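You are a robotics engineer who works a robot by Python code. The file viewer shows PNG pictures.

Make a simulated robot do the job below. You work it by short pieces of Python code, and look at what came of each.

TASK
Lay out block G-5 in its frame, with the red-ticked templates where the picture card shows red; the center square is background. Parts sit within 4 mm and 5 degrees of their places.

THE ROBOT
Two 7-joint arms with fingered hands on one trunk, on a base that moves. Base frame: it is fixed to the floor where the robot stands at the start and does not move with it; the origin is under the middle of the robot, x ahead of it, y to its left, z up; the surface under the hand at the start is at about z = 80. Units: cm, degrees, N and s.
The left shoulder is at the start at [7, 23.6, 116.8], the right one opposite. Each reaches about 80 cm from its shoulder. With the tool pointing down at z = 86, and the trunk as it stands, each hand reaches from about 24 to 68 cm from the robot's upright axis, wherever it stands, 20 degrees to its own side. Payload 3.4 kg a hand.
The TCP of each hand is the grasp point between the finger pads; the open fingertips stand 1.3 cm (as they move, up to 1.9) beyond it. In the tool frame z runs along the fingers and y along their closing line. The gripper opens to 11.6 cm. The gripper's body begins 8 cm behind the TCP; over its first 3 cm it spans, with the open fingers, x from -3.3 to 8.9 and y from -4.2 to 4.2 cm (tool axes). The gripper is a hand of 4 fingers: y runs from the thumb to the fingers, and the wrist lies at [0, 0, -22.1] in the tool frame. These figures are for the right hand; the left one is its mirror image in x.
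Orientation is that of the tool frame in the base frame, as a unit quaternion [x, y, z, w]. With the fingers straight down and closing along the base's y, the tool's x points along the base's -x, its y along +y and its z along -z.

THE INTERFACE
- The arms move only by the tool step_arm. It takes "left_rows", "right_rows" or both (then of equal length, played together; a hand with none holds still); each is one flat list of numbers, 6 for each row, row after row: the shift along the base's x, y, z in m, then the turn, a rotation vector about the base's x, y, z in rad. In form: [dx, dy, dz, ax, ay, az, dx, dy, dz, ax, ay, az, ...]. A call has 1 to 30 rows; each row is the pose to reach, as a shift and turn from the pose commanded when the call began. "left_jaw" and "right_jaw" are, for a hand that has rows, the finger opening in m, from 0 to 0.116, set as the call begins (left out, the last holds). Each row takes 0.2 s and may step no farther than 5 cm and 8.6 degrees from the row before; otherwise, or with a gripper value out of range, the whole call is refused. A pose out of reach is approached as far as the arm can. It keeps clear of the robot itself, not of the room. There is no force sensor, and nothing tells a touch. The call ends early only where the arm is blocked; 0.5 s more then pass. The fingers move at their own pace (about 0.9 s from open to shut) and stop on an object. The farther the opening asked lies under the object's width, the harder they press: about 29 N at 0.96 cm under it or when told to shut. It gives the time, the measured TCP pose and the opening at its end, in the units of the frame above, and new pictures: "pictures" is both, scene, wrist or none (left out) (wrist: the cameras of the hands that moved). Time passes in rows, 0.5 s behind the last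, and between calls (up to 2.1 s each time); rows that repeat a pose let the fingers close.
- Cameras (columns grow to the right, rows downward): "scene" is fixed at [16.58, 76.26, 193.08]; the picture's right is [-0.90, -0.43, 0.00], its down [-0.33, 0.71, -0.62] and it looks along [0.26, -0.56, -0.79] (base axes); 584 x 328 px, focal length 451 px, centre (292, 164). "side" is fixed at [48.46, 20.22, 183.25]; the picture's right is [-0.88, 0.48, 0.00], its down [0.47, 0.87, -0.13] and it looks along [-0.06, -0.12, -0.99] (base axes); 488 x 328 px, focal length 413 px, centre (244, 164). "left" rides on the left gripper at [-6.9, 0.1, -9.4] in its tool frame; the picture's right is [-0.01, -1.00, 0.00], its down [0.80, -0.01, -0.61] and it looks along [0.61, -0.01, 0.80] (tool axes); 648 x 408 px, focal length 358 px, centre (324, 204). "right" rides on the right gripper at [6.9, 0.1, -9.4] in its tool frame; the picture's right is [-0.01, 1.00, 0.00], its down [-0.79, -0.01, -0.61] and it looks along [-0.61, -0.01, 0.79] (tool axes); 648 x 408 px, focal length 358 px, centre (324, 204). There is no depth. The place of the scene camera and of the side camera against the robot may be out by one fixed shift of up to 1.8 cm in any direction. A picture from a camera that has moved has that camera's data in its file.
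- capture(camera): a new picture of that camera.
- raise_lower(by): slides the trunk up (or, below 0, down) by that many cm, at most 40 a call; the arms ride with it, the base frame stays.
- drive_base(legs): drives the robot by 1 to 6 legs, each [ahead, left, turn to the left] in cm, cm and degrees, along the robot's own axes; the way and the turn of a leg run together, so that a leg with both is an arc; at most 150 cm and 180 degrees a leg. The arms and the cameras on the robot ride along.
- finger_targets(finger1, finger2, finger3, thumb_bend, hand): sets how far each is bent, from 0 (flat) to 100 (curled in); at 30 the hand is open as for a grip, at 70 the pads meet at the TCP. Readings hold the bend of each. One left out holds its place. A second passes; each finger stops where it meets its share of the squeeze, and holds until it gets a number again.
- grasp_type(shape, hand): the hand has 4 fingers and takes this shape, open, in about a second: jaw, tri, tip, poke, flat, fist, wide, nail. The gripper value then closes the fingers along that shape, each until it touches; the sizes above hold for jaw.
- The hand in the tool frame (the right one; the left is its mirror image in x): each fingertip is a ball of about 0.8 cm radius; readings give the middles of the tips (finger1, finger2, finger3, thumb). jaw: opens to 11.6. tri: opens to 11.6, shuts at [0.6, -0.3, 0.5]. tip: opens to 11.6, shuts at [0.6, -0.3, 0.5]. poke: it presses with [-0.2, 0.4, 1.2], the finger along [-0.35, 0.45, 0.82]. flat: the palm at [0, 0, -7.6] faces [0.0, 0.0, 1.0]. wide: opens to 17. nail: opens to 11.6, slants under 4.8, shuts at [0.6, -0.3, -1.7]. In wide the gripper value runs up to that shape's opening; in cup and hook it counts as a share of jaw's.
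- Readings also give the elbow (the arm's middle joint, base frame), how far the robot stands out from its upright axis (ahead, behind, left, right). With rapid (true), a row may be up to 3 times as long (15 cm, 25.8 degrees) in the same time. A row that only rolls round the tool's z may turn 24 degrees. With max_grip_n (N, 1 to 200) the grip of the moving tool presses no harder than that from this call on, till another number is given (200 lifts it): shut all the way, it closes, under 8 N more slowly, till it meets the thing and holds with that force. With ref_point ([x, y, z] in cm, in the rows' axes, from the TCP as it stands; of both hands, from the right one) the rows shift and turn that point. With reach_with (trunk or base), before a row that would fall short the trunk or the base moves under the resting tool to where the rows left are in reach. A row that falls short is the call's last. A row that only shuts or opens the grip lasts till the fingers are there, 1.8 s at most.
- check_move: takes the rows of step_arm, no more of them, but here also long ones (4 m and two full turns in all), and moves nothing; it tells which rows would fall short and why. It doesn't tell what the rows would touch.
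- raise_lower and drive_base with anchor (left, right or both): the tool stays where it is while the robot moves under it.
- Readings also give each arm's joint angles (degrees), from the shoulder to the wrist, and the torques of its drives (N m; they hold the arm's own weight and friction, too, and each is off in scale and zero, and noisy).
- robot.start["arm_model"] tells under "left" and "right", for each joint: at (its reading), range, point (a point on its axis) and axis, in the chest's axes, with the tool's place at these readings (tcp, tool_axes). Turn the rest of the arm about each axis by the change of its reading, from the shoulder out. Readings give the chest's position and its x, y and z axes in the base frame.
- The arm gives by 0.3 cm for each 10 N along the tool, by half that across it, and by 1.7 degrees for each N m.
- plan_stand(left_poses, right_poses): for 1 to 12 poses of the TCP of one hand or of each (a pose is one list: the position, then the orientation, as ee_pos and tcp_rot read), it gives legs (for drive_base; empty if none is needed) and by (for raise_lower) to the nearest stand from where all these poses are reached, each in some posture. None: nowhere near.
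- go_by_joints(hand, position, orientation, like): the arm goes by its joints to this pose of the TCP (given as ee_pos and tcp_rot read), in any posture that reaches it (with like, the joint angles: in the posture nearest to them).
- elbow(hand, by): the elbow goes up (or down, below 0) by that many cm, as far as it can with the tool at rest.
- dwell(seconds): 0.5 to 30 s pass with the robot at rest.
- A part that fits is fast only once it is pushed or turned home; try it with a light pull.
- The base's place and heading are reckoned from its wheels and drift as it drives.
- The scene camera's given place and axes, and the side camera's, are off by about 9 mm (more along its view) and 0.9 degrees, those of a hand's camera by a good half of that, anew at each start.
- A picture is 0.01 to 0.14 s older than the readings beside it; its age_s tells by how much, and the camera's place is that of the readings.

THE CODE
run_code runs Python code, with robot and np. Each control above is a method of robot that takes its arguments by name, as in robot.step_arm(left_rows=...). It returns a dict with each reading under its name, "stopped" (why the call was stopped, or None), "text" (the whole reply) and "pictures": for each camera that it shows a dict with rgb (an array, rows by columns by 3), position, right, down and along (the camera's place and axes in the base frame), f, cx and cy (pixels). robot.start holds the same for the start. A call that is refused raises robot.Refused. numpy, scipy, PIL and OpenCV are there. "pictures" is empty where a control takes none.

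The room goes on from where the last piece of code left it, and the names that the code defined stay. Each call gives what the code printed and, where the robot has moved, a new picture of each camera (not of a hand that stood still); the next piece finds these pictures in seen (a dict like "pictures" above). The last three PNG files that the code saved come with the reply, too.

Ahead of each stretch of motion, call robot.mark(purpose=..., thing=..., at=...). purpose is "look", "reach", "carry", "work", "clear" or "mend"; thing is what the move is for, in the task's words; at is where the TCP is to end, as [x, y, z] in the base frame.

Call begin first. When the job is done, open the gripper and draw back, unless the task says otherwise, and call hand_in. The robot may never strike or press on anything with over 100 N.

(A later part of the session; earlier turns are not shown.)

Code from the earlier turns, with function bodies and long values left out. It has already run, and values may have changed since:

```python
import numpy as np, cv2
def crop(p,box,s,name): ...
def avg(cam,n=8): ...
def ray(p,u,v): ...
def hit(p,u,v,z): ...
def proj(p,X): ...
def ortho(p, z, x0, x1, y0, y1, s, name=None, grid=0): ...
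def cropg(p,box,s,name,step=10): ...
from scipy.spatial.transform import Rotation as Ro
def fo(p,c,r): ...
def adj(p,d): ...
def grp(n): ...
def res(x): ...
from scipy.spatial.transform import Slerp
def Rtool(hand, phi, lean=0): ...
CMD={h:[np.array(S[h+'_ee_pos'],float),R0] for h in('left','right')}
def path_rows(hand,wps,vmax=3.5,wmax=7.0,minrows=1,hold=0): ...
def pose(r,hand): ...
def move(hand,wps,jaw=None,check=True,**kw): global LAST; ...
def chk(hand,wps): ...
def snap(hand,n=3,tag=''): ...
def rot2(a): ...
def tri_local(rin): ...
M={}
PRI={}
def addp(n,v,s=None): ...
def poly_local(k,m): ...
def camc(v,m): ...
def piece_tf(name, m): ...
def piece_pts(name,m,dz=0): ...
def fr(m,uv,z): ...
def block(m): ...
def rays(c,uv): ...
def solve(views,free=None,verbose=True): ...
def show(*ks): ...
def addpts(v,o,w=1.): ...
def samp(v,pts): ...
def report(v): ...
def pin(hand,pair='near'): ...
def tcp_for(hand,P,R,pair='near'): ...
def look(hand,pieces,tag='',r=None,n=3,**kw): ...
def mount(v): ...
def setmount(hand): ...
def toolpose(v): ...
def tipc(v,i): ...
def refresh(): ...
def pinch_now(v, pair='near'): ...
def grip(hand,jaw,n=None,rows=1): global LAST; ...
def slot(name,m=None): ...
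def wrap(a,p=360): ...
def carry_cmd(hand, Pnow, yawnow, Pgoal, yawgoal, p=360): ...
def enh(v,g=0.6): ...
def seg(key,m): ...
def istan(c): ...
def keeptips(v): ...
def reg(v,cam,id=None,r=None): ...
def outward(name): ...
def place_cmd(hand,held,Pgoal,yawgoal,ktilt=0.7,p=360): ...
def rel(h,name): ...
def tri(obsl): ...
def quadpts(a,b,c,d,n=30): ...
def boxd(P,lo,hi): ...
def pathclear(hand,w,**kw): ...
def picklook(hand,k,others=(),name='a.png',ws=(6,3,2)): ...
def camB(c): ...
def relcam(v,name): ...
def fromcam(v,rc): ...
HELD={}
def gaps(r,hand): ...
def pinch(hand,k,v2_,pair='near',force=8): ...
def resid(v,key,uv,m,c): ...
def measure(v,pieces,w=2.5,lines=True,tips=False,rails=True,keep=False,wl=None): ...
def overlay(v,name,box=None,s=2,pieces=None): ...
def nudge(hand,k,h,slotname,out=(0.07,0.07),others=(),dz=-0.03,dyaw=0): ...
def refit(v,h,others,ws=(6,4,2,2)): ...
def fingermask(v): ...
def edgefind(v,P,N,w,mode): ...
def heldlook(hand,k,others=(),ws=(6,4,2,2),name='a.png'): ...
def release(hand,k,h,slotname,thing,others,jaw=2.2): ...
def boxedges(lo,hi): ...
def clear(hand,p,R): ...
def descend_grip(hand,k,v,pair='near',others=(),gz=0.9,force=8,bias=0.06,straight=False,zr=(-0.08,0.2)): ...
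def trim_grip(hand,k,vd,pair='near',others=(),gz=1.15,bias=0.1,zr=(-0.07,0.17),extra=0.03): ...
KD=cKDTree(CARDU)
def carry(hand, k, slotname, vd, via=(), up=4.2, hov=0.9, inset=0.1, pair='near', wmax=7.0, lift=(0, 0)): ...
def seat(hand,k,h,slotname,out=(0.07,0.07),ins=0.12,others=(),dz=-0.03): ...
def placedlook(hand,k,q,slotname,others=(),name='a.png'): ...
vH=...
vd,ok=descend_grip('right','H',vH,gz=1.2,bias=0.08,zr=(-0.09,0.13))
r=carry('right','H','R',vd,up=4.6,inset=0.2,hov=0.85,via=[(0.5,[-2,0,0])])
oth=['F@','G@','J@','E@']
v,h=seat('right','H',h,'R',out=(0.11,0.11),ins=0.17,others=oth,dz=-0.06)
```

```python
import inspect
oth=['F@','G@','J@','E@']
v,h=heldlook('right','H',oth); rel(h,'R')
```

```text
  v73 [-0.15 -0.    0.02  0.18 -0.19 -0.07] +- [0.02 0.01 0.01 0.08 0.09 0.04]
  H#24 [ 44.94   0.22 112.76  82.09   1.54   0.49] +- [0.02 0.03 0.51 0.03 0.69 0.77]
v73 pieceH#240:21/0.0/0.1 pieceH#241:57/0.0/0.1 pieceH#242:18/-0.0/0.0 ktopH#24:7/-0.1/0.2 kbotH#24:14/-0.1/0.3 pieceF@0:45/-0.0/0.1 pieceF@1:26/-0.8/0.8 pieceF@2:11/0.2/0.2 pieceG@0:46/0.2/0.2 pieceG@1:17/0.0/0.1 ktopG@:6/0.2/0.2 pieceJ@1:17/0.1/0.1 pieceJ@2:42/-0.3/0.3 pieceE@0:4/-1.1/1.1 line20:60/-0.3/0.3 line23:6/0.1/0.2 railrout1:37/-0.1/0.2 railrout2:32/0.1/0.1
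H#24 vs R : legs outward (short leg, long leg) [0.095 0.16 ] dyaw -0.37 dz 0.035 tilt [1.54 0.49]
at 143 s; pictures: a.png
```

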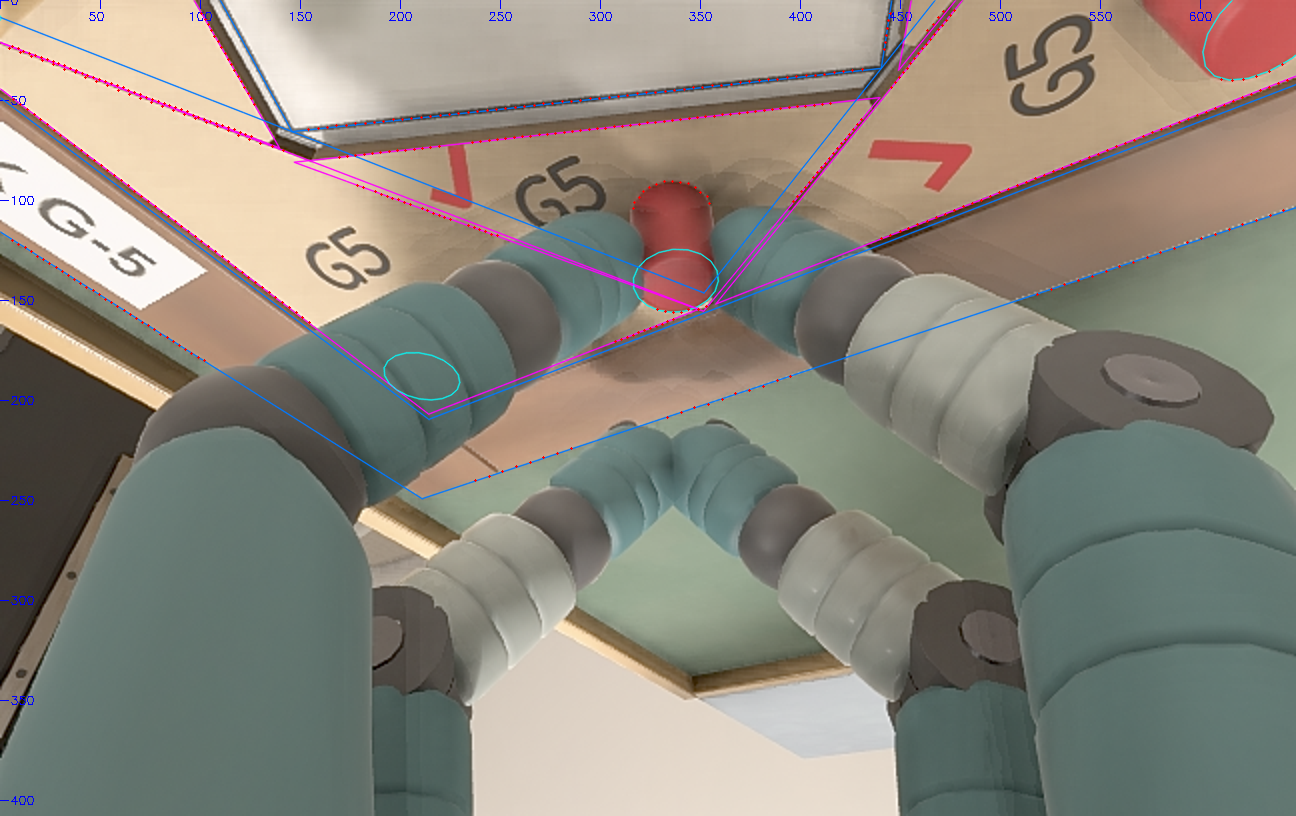

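```python
from PIL import Image
im=v['rgb'] if 'rgb' in v else None
print(v.keys())
im=np.clip(np.array(enh(v)['rgb'] if isinstance(enh(v),dict) else enh(v)),0,255).astype(np.uint8)
Image.fromarray(im[0:180,0:330]).resize((1320,720),Image.BICUBIC).save('a.png')
Image.fromarray(im[0:180,318:648]).resize((1320,720),Image.BICUBIC).save('b.png')
```

```text
dict_keys(['position', 'right', 'down', 'along', 'f', 'cx', 'cy', 'age_s', 'rgb', 'hand', 'tag', 'tcp', 'tips', 'cam', 'meas', 'id', 'open', 'pieces', 'tp', 'fm3'])
at 143 s; pictures: a.png, b.png
```

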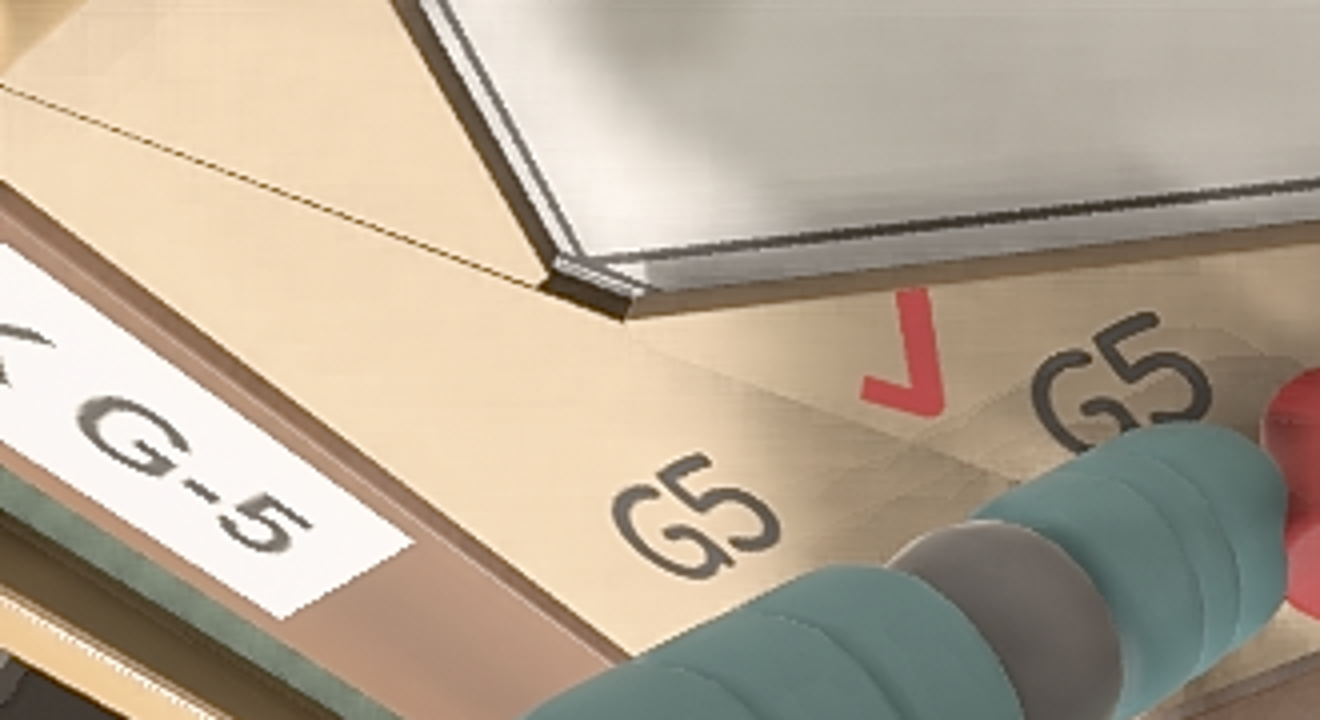

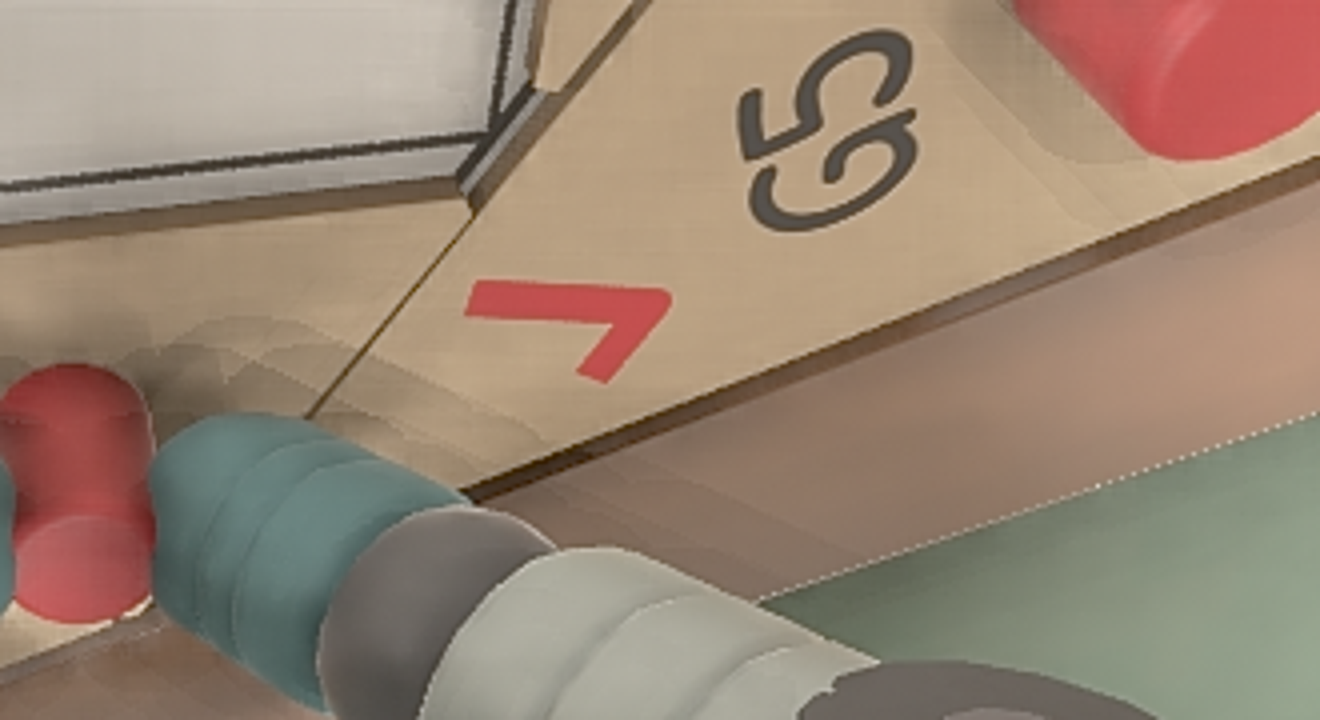

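```python
v=release('right','H',h,'R',"small red-ticked template (right slot)",oth,jaw=2.3)
im=np.clip(np.array(enh(v)['rgb'] if isinstance(enh(v),dict) else enh(v)),0,255).astype(np.uint8)
Image.fromarray(im[0:200,60:520]).resize((1380,600),Image.BICUBIC).save('a.png')
```

```text
t 144.0 None open 2.25 [62.0, 62.0, 63.0, 62.0] [[1.92, 2.03, 0.54], [-1.94, 1.93, 0.51], [-1.87, -1.87, 0.48], [1.97, -1.94, 0.55]] [43.98, -1.18, 84.2]
H@ vs R : legs outward (short leg, long leg) [0.09  0.114] dyaw -1.19 
v74 pieceH@0:31/-0.2/0.2 pieceH@1:57/-0.2/0.2 pieceH@2:39/-0.1/0.1 ktopH@:14/-0.3/0.3 kbotH@:14/-0.1/0.1 pieceF@0:42/0.1/0.1 pieceF@1:46/-0.6/0.6 pieceF@2:29/0.3/0.3 pieceG@0:43/0.2/0.2 pieceG@1:46/-0.1/0.2 ktopG@:6/0.2/0.2 pieceJ@1:17/0.1/0.1 pieceJ@2:41/-0.2/0.2 pieceE@0:4/-1.2/1.2 line20:33/-0.2/0.2 line23:6/0.1/0.1 railrout1:34/-0.2/0.2 railrout2:30/0.1/0.2
(np.float64(2.37), np.float64(2.2))
at 144 s; pictures: scene, right, side, b.png, a.png
```

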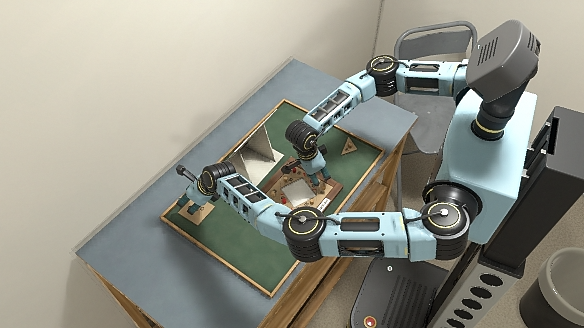

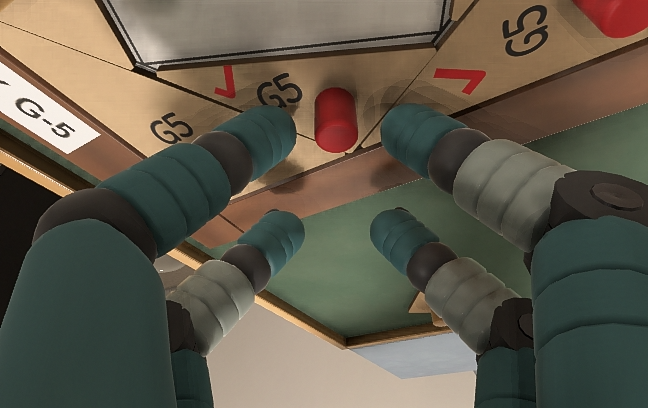

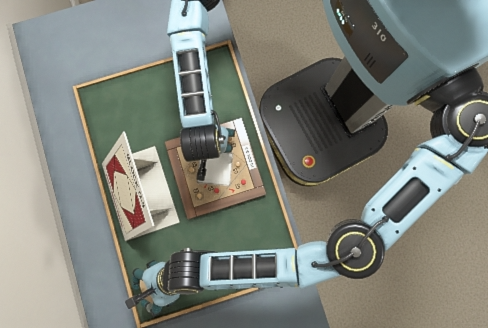

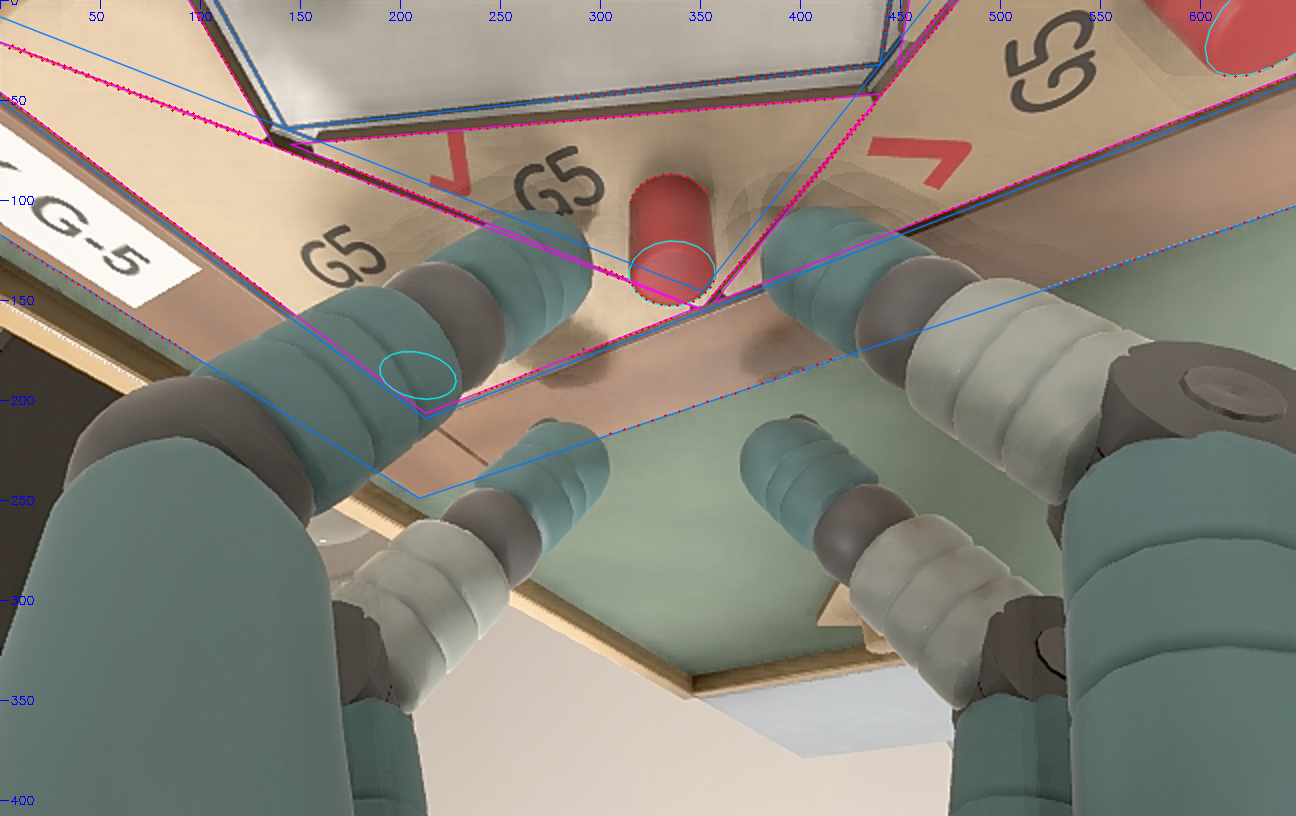

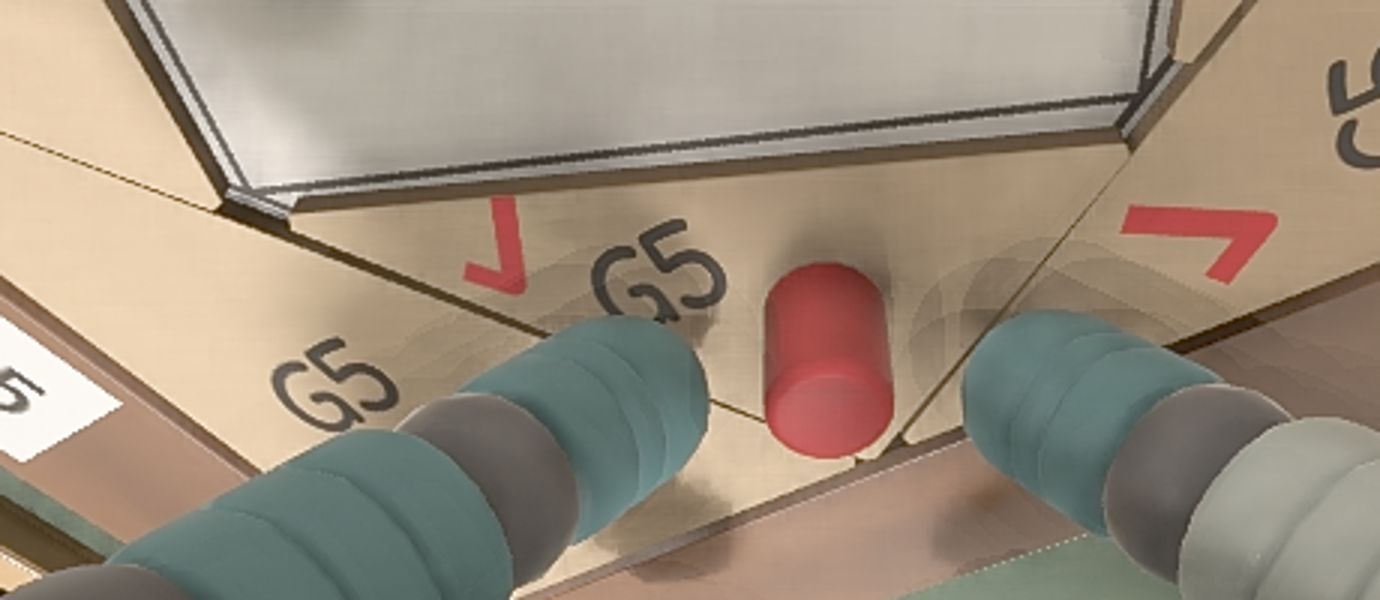

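```python
t0,R=CMD['right']
w=[(t0+[0,0,2.8],R,1.4),(t0+[-2,-4,7],R,3.5),(np.array([37,-22,96.]),R,4.0)]
print(pathclear('right',w).min(),chk('right',w))
robot.mark(purpose="clear",thing="small red-ticked template (right slot)",at=[37,-22,96])
r=move('right',w)
vA=picklook('left','A',[],ws=(8,5,3,2))
print(pinch_now(vA,'far'),M['A'],M['zp'])
```

```text
9.2 every row is in reach
right fingertips at the last pose, as now bent (base frame): [[39.4, -22.0, 95.0], [37.0, -24.8, 96.0], [34.1, -22.4, 96.0], [36.4, -19.6, 95.0]]
rows 10 t 146.9 stopped None pos [ 36.72 -22.26  96.06] err [-0.28 -0.26  0.06] roterr [-0.06 -0.03 -0.12] open 2.27
  joints [92.5, 54.5, -90.9, 121.1, -84.6, 105.1, -74.0] elbow [25.07, -44.19, 117.29] chest [0.33, 0.05, 116.56]
  A [72.41 23.73 -8.22] +- [0.01 0.   0.11]
  v75 [-0.11  0.08  0.09 -0.09 -0.11 -0.03] +- [0.04 0.04 0.02 0.13 0.13 0.12]
moved [ 0.   -0.   -0.02] pinch [75.23 23.74 87.11]
v75 pieceA0:27/0.0/0.1 pieceA1:11/-0.0/0.2 pieceA2:43/0.0/0.1 pieceA3:12/0.0/0.1 ktopA:14/0.1/0.2 kbotA:12/0.3/0.3
[72.10186795 23.73475827 84.9438249 ] [72.40974281 23.72513391 -8.21697867] [80.86285778]
at 147 s; pictures: scene, right, side, a.png
```

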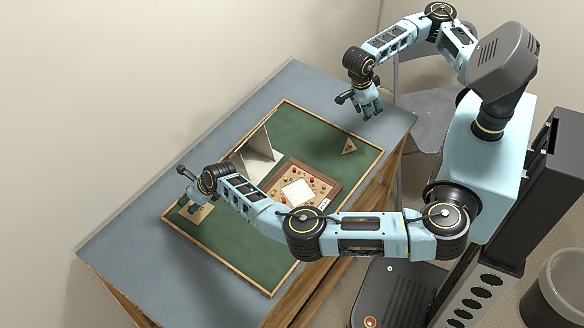

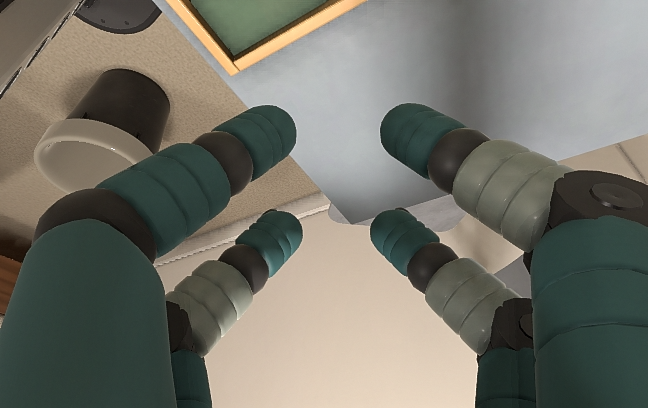

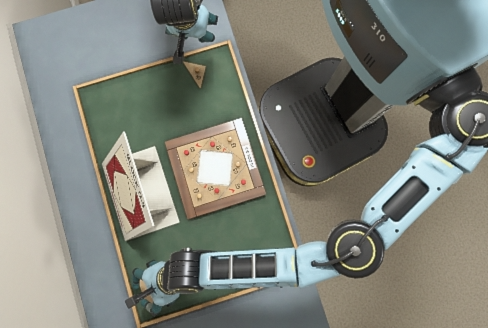

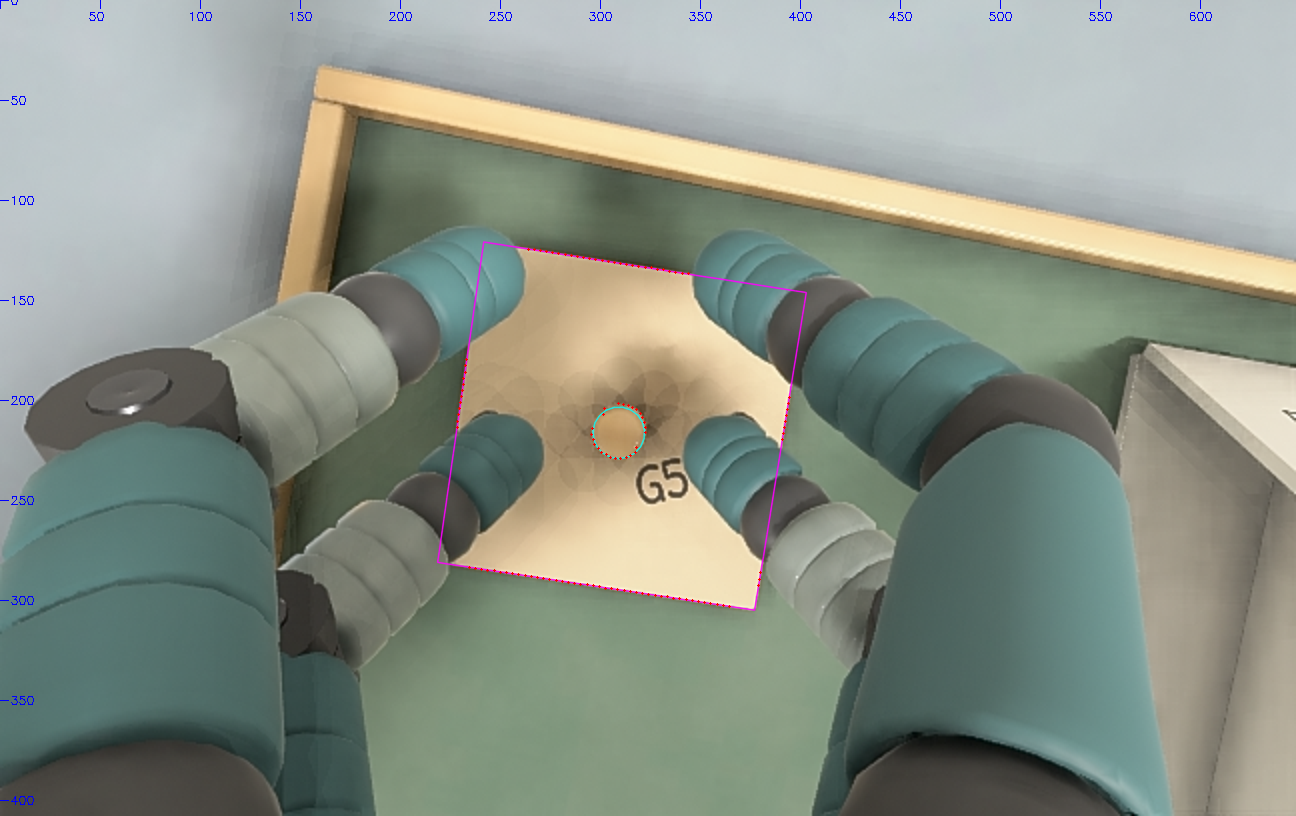

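```python
goal=np.r_[M['A'][:2],M['zp'][0]+1.08]
tt=CMD['left'][0]+goal-pinch_now(vA,'far')
print(tt,chk('left',[(tt,CMD['left'][1],1.5)]))
robot.mark(purpose="reach",thing="center square template",at=[float(a) for a in tt])
vd,ok=descend_grip('left','A',vA,pair='far',gz=1.08,bias=0.0,zr=(-0.08,0.15),straight=True); print(ok)
```

```text
[73.98552825 23.71595423 83.36126191] every row is in reach
left fingertips at the last pose, as now bent (base frame): [[75.6, 25.8, 84.2], [72.6, 25.8, 81.9], [72.6, 21.6, 81.9], [75.6, 21.6, 84.1]]
rows 4 t 148.3 stopped None pos [73.88 23.65 83.39] err [-0.11 -0.07  0.11] roterr [0.04 0.2  0.25] open 2.61
  joints [75.8, 21.8, -93.3, 41.5, -109.7, 42.5, -60.1] elbow [32.22, 31.03, 110.13] chest [0.35, -0.12, 116.71]
pinch error [ 0.12 -0.01 -0.01] edge pts 108
  v76 [-0.1   0.04 -0.05 -0.03 -0.11 -0.04] +- [0.04 0.03 0.02 0.13 0.13 0.11]
v76 pieceA0:27/0.0/0.1 pieceA1:15/-0.1/0.1 pieceA2:54/0.0/0.1 pieceA3:12/-0.1/0.2 ktopA:13/-0.0/0.2 kbotA:13/-0.5/0.7
t 150.5 None open 0.09 [70.0, 67.0, 68.0, 70.0] [[-1.91, 0.73, 0.46], [1.89, 1.18, 0.34], [1.91, -1.15, 0.45], [-1.85, -0.43, 0.39]] [73.95, 23.57, 83.27]
gaps near, far (np.float64(-0.44), np.float64(0.73))
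True
at 151 s; pictures: scene, left, side, a.png
```

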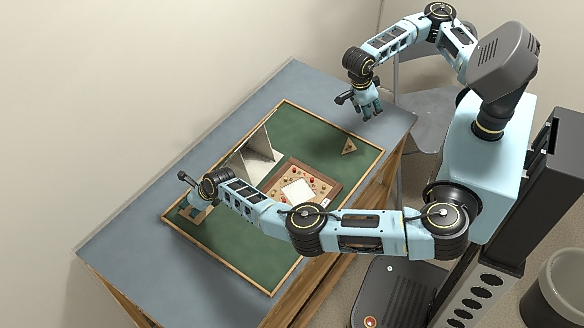

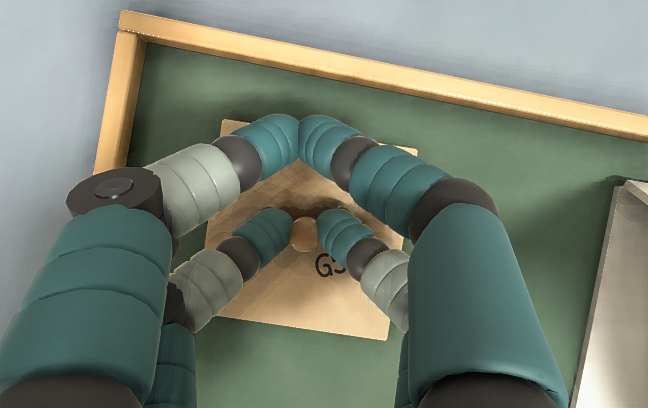

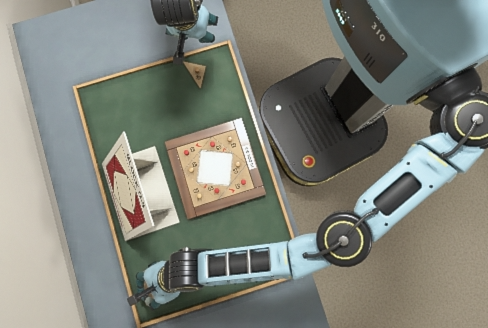

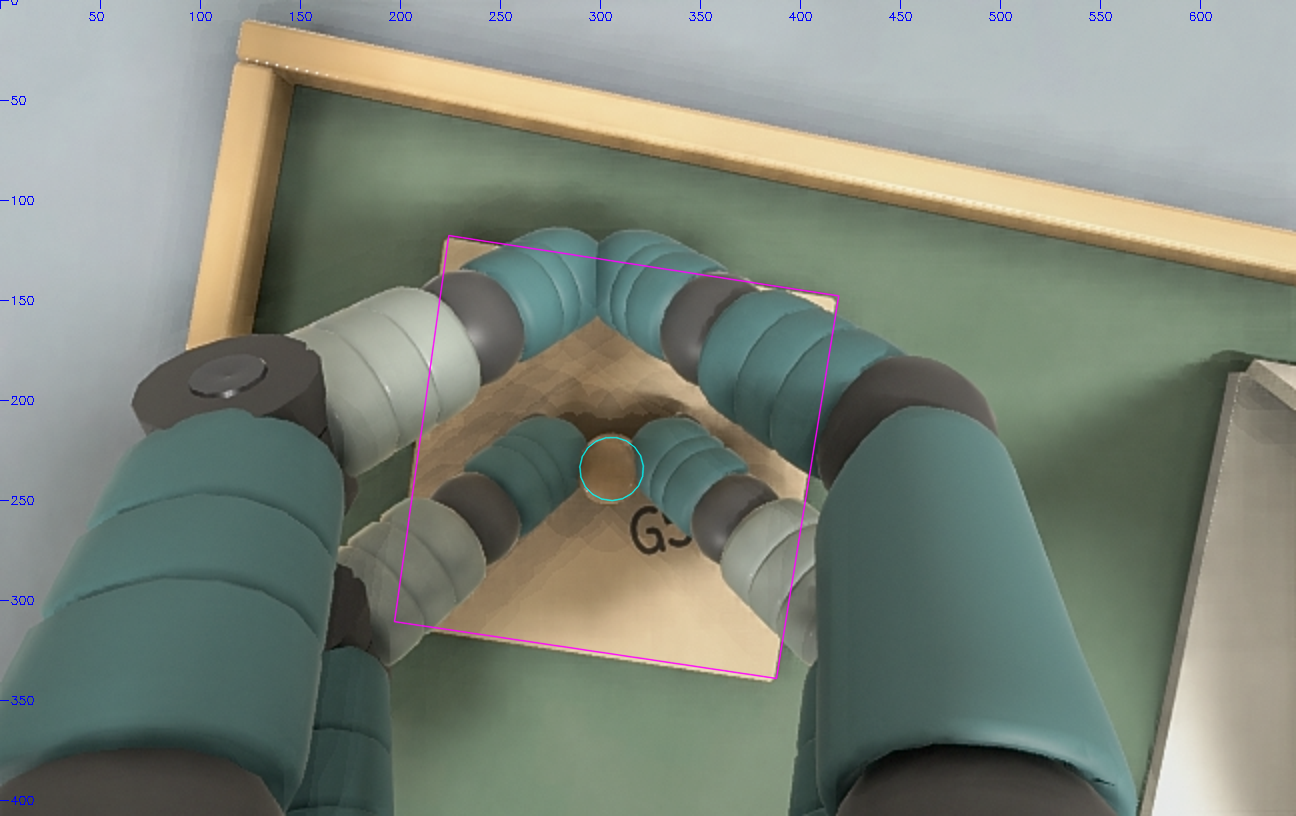

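```python
def dry(via,up=4.6,hov=0.9):
    hand='left';k='A';Pg,yg=slot('C')
    t0,Rg=CMD[hand]; t,R=carry_cmd(hand,np.r_[M[k][:2],M['zp']],M[k][2],Pg+[0,0,hov],yg,90)
    sl=Slerp([0,1],Ro.concatenate([Rg,R])); a=t0+[0,0,up]; b=np.r_[t[:2],a[2]]
    w=[(a+(b-a)*x[0]+np.array(x[1]),sl(x[2] if len(x)>2 else x[0]),3.5) for x in via]+[(b,R,3.5),(t,R,1.6)]
    full=[(a,Rg,2)]+w; pc=pathclear(hand,full); c_=chk(hand,full)
    V=Rg.inv().apply(piece_pts(k,M)-t0); Z=path_rows(hand,full)
    pp=[KD.query(t0+100*z[:3]+(Ro.from_rotvec(z[3:])*Rg).apply(V))[0].min() for z in Z]
    print(via,np.round(pc,1),np.round(pp,1),c_.split('\n')[0],t)
dry([(0.5,[-5,4,0])])
dry([(0.5,[-6,6,0])])
dry([(0.3,[-5,5,0]),(0.65,[-6,5,0])])
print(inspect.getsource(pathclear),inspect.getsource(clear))
```

```text
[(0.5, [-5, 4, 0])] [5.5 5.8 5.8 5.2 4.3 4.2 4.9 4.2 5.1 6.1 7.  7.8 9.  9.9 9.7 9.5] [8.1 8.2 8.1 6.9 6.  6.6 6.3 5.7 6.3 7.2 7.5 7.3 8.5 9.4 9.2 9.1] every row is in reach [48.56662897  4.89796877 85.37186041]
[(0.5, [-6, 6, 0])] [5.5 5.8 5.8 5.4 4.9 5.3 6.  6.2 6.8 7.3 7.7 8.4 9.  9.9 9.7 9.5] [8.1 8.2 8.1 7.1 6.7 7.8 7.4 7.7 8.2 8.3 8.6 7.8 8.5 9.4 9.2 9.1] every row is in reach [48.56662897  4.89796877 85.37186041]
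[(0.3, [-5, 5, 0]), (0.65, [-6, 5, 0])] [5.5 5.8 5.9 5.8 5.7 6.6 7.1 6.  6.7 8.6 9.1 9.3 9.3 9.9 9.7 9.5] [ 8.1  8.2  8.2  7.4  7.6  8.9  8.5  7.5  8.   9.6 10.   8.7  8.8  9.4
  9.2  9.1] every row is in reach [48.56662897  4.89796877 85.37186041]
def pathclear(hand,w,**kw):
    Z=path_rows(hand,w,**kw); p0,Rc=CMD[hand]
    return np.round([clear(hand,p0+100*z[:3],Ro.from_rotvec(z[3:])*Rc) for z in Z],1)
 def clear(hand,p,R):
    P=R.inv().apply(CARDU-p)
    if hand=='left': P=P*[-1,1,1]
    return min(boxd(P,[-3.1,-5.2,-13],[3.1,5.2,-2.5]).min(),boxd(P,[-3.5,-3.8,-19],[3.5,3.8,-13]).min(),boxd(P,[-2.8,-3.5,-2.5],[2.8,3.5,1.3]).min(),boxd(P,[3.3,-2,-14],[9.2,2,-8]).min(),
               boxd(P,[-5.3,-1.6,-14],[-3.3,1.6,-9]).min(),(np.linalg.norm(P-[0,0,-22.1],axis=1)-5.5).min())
at 151 s; pictures: scene, side
```

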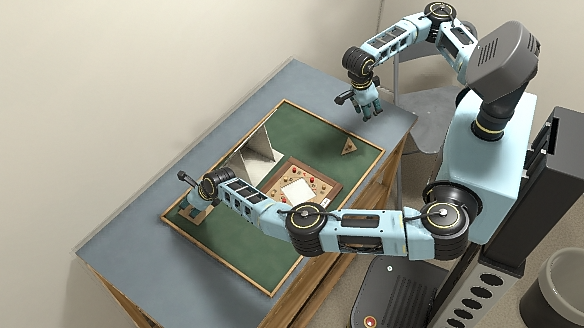

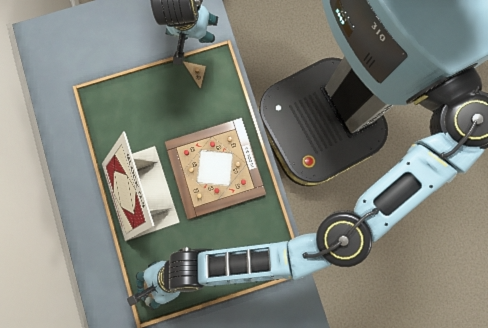

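```python
robot.mark(purpose="carry",thing="center square template",at=[48.57,4.9,84.45])
src=inspect.getsource(carry).replace("def carry(","def carry2(").replace("+[(b,R,3.5),(t,R,1.6)]","+[(b+[0.6,1.6,0],R,3.5),(b-[0,0,0.5],R,1.4),(t,R,1.4)]")
exec(src)
r=carry2('left','A','C',vd,via=[(0.5,[-6,6,0.3])],up=5.0,hov=0.9,pair='far')
if r is not None:
    oth=['C@','E@','J@','H@','D@','B@','G@','F@']
    v,h=heldlook('left','A',oth); rel(h,'C')
```

```text
shift in grip [-0.08  0.07  0.11]
card clearance hand 4.8 piece 6.7 every row is in reach
rows 5 t 152.6 stopped None pos [73.87 23.75 87.69] err [-0.12  0.03  0.01] roterr [-0.03  0.2   0.11] open 0.09
  joints [80.2, 25.8, -92.9, 48.8, -110.0, 47.5, -58.0] elbow [32.29, 32.98, 112.07] chest [0.29, -0.02, 116.53]
gaps (np.float64(-0.44), np.float64(0.73))
rows 15 t 156.4 stopped None pos [48.37  4.72 85.38] err [-0.23 -0.08  0.01] roterr [0.22 0.16 0.31] open 0.09
  joints [76.0, 39.4, -100.0, 117.3, -141.4, 61.6, -22.6] elbow [28.99, 39.0, 110.61] chest [0.43, -0.13, 116.73]
gaps (np.float64(-0.44), np.float64(0.6))
  v79 [-0.1   0.01 -0.08 -0.06 -0.15 -0.01] +- [0.02 0.03 0.01 0.09 0.07 0.04]
  A#25 [ 47.06   5.5  -31.77  82.87  -0.02  -0.01] +- [0.02 0.02 0.3  0.02 0.71 0.54]
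v79 pieceA#251:5/0.0/0.0 pieceA#252:36/0.0/0.1 pieceA#253:9/-0.0/0.1 ktopA#25:8/0.0/0.2 kbotA#25:6/0.4/0.4 kbotC@:5/-0.5/0.5 pieceE@0:41/-0.7/0.7 pieceE@2:29/0.2/0.2 ktopE@:14/-0.4/0.5 kbotE@:14/-0.2/0.4 pieceJ@0:38/-0.3/0.3 pieceJ@2:26/-0.5/0.5 ktopJ@:14/-0.4/0.4 kbotJ@:14/0.1/0.4 pieceD@1:31/0.0/0.1 kbotD@:14/-0.2/0.2 pieceB@0:60/0.0/0.1 pieceB@1:22/-0.2/0.2 pieceB@2:20/-0.0/0.1 ktopB@:14/-0.0/0.2 kbotB@:14/0.3/0.3 pieceG@0:50/0.3/0.3 pieceG@1:33/-0.2/0.2 pieceG@2:40/-0.2/0.2 ktopG@:14/-0.3/0.3 kbotG@:14/0.0/0.2 pieceF@0:22/0.1/0.1 pieceF@1:19/-0.8/0.8 railrout0:53/-0.4/0.4 railrout1:60/-0.4/0.4 railrout3:18/-0.1/0.1
A#25 vs C : legs outward (short leg, long leg) [ 0.031 -0.106] dyaw 1.41 dz 0.820 tilt [-0.02 -0.01]
at 156 s; pictures: scene, left, side, a.png
```

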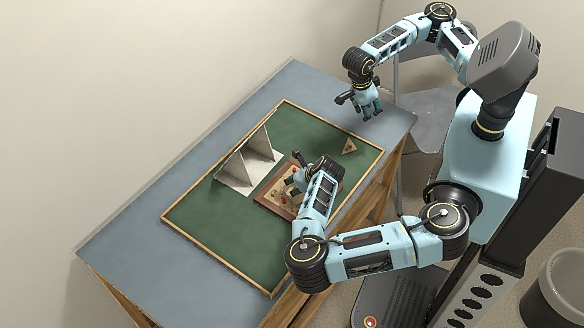

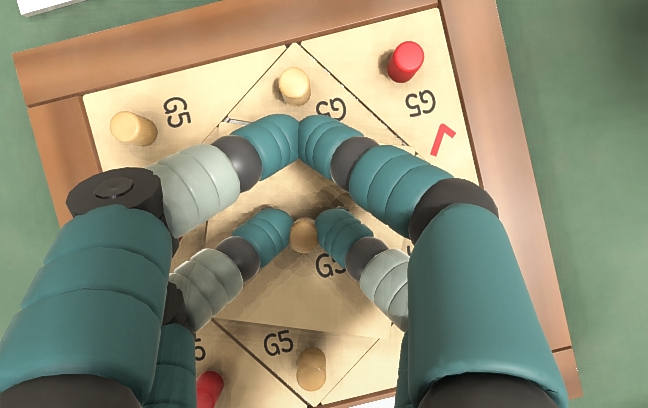

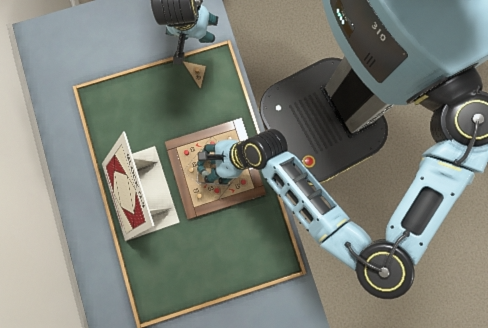

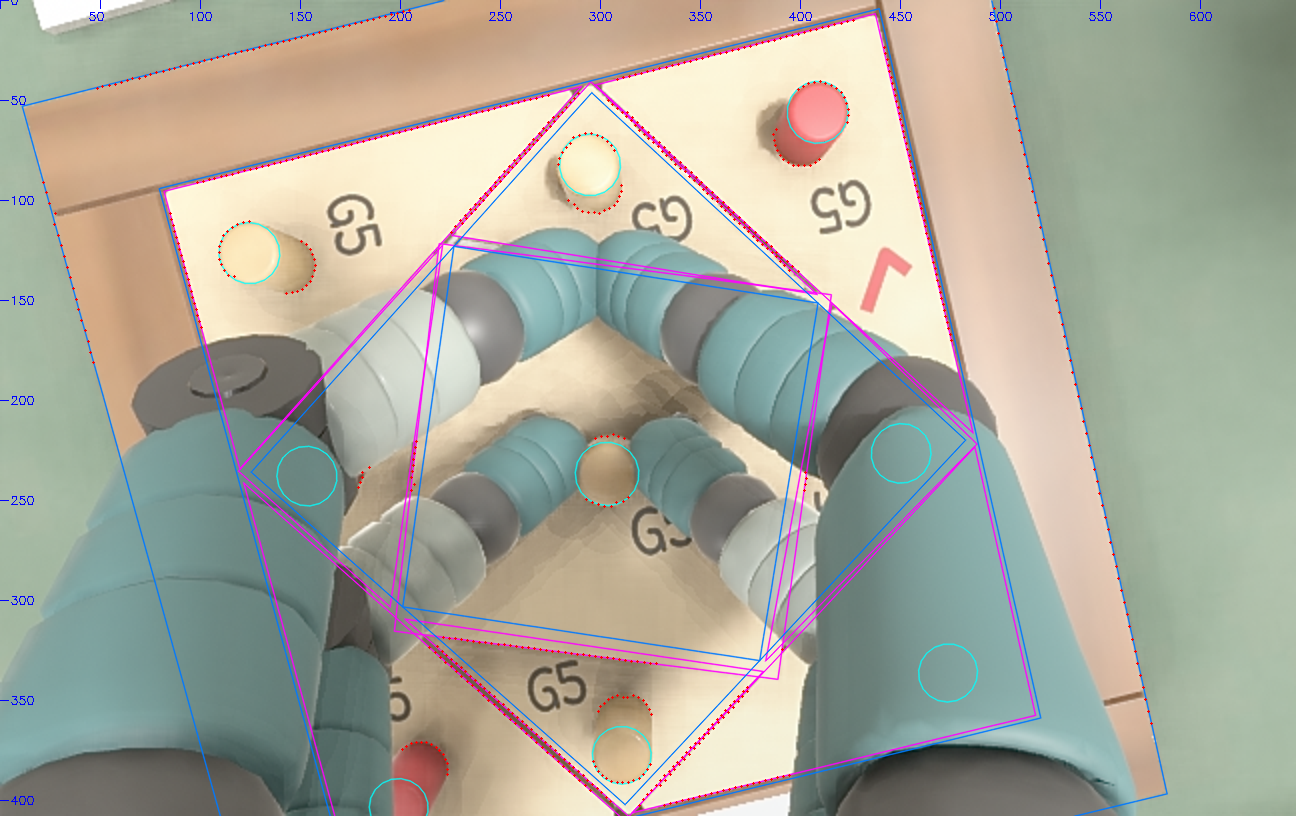

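```python
va=avg('left',10)
rgb=np.array(va['rgb'],float)
c=rgb[100:360,180:440]
g=np.clip((c-110)/(255-110),0,1)**1.3*255
Image.fromarray(g.astype(np.uint8)).resize((1300,1300),Image.BICUBIC).save('a.png')
for k in ['C@','E@','J@','H@']:
    print(k,np.round(M[k],3))
```

```text
C@ [ 49.335  10.879 -67.096]
E@ [  52.474    3.431 -157.177]
J@ [41.801  7.632 23.381]
H@ [ 44.985   0.243 111.933]
at 156 s; pictures: a.png
```

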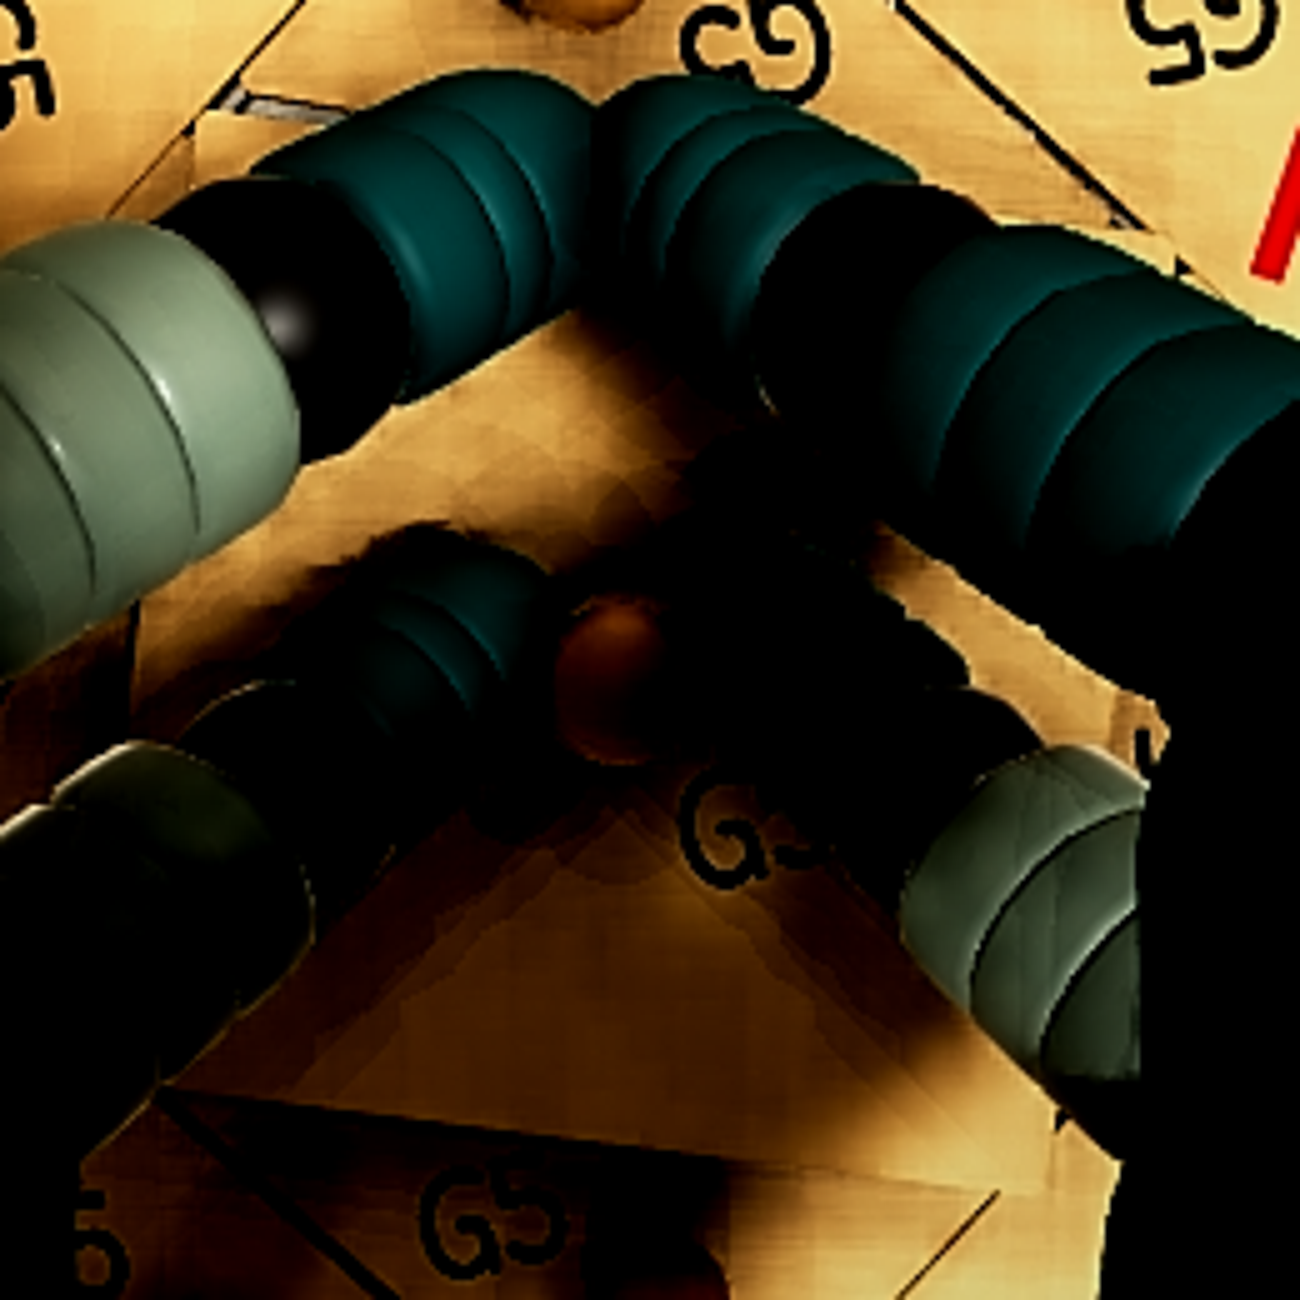

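```python
from scipy.optimize import minimize
def clr(q):
    loc=np.array(poly_local('A',M))[:,:2]
    C_=np.array([q[0],q[1]])+loc@rot2(q[2]).T; out=[]
    for k in ['E@','H@','J@','C@']:
        a,b,ce=seg(('piece',k,1),M); e=(b-a)[:2]/np.linalg.norm((b-a)[:2]); n=np.array([-e[1],e[0]])
        if (ce-a)[:2]@n>0: n=-n
        out.append(np.sort((C_-a[:2])@n)[:2])
    return np.array(out)
Pg,yg=slot('C'); yg=M[h][2]+wrap(yg-M[h][2],90)
print('now',np.round(clr(M[h]),3).tolist()); print('nominal',Pg,yg,np.round(clr([Pg[0],Pg[1],yg]),3).tolist())
rr=minimize(lambda q:np.sum(np.exp(-clr(q)/0.04)),[Pg[0],Pg[1],yg],method='Nelder-Mead'); qb=rr.x; print(qb,np.round(clr(qb),3).tolist())
Gc=np.r_[qb[:2],Pg[2]]
t1,R1=place_cmd('left',h,Gc+[0,0,0.42],qb[2],ktilt=0,p=90); print(t1-CMD['left'][0])
move('left',[(t1,R1,0.4)])
v,h=heldlook('left','A',oth); rel(h,'C'); print(np.round(clr(M[h]),3).tolist(), np.round(M[h][:3]-qb,3))
```

```text
now [[0.088, 0.324], [-0.12, 0.239], [0.039, 0.199], [0.179, 0.404]]
nominal [47.14194696  5.571367   82.05345628] -33.18170036243285 [[0.153, 0.195], [0.08, 0.245], [0.132, 0.167], [0.169, 0.2]]
[ 47.17449831   5.58418226 -33.48571588] [[0.153, 0.154], [0.13, 0.252], [0.132, 0.209], [0.15, 0.161]]
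[ 0.09483825  0.03817295 -0.39959934]
rows 2 t 158.0 stopped None pos [48.48  4.82 85.  ] err [-0.22 -0.01  0.03] roterr [-0.22  0.01  0.17] open 0.09
  joints [75.7, 40.2, -100.4, 116.7, -141.4, 59.0, -24.8] elbow [28.92, 38.85, 110.21] chest [0.43, -0.13, 116.73]
  v80 [ 0.03  0.04 -0.04 -0.11 -0.06  0.  ] +- [0.02 0.03 0.01 0.09 0.07 0.04]
  A#26 [ 47.21   5.57 -33.57  82.45  -0.37  -0.33] +- [0.01 0.02 0.28 0.02 0.69 0.49]
v80 pieceA#261:5/0.0/0.1 pieceA#262:50/0.0/0.1 pieceA#263:9/0.0/0.2 ktopA#26:8/0.2/0.2 kbotA#26:6/0.4/0.4 kbotC@:8/-0.4/0.4 pieceE@0:44/-0.7/0.7 pieceE@2:29/0.2/0.2 ktopE@:14/-0.5/0.7 kbotE@:13/-0.2/0.4 pieceJ@0:39/-0.2/0.2 pieceJ@2:24/-0.4/0.4 ktopJ@:14/-0.4/0.4 kbotJ@:14/0.2/0.2 pieceD@1:32/0.0/0.0 kbotD@:14/-0.3/0.3 pieceB@0:60/0.0/0.1 pieceB@1:21/-0.2/0.2 pieceB@2:18/0.0/0.1 ktopB@:14/0.0/0.2 kbotB@:14/0.4/0.4 pieceG@0:53/0.3/0.3 pieceG@1:35/-0.1/0.2 pieceG@2:41/-0.2/0.2 ktopG@:14/-0.2/0.3 kbotG@:14/0.1/0.2 pieceF@0:11/0.2/0.2 pieceF@1:22/-0.9/0.9 railrout0:57/-0.3/0.3 railrout1:60/-0.4/0.4 railrout3:18/-0.1/0.1
A#26 vs C : legs outward (short leg, long leg) [-0.06   0.041] dyaw -0.39 dz 0.400 tilt [-0.37 -0.33]
[[0.108, 0.119], [0.149, 0.26], [0.166, 0.255], [0.132, 0.155]] [ 0.04  -0.012 -0.086]
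at 158 s; pictures: scene, left, side, a.png
```

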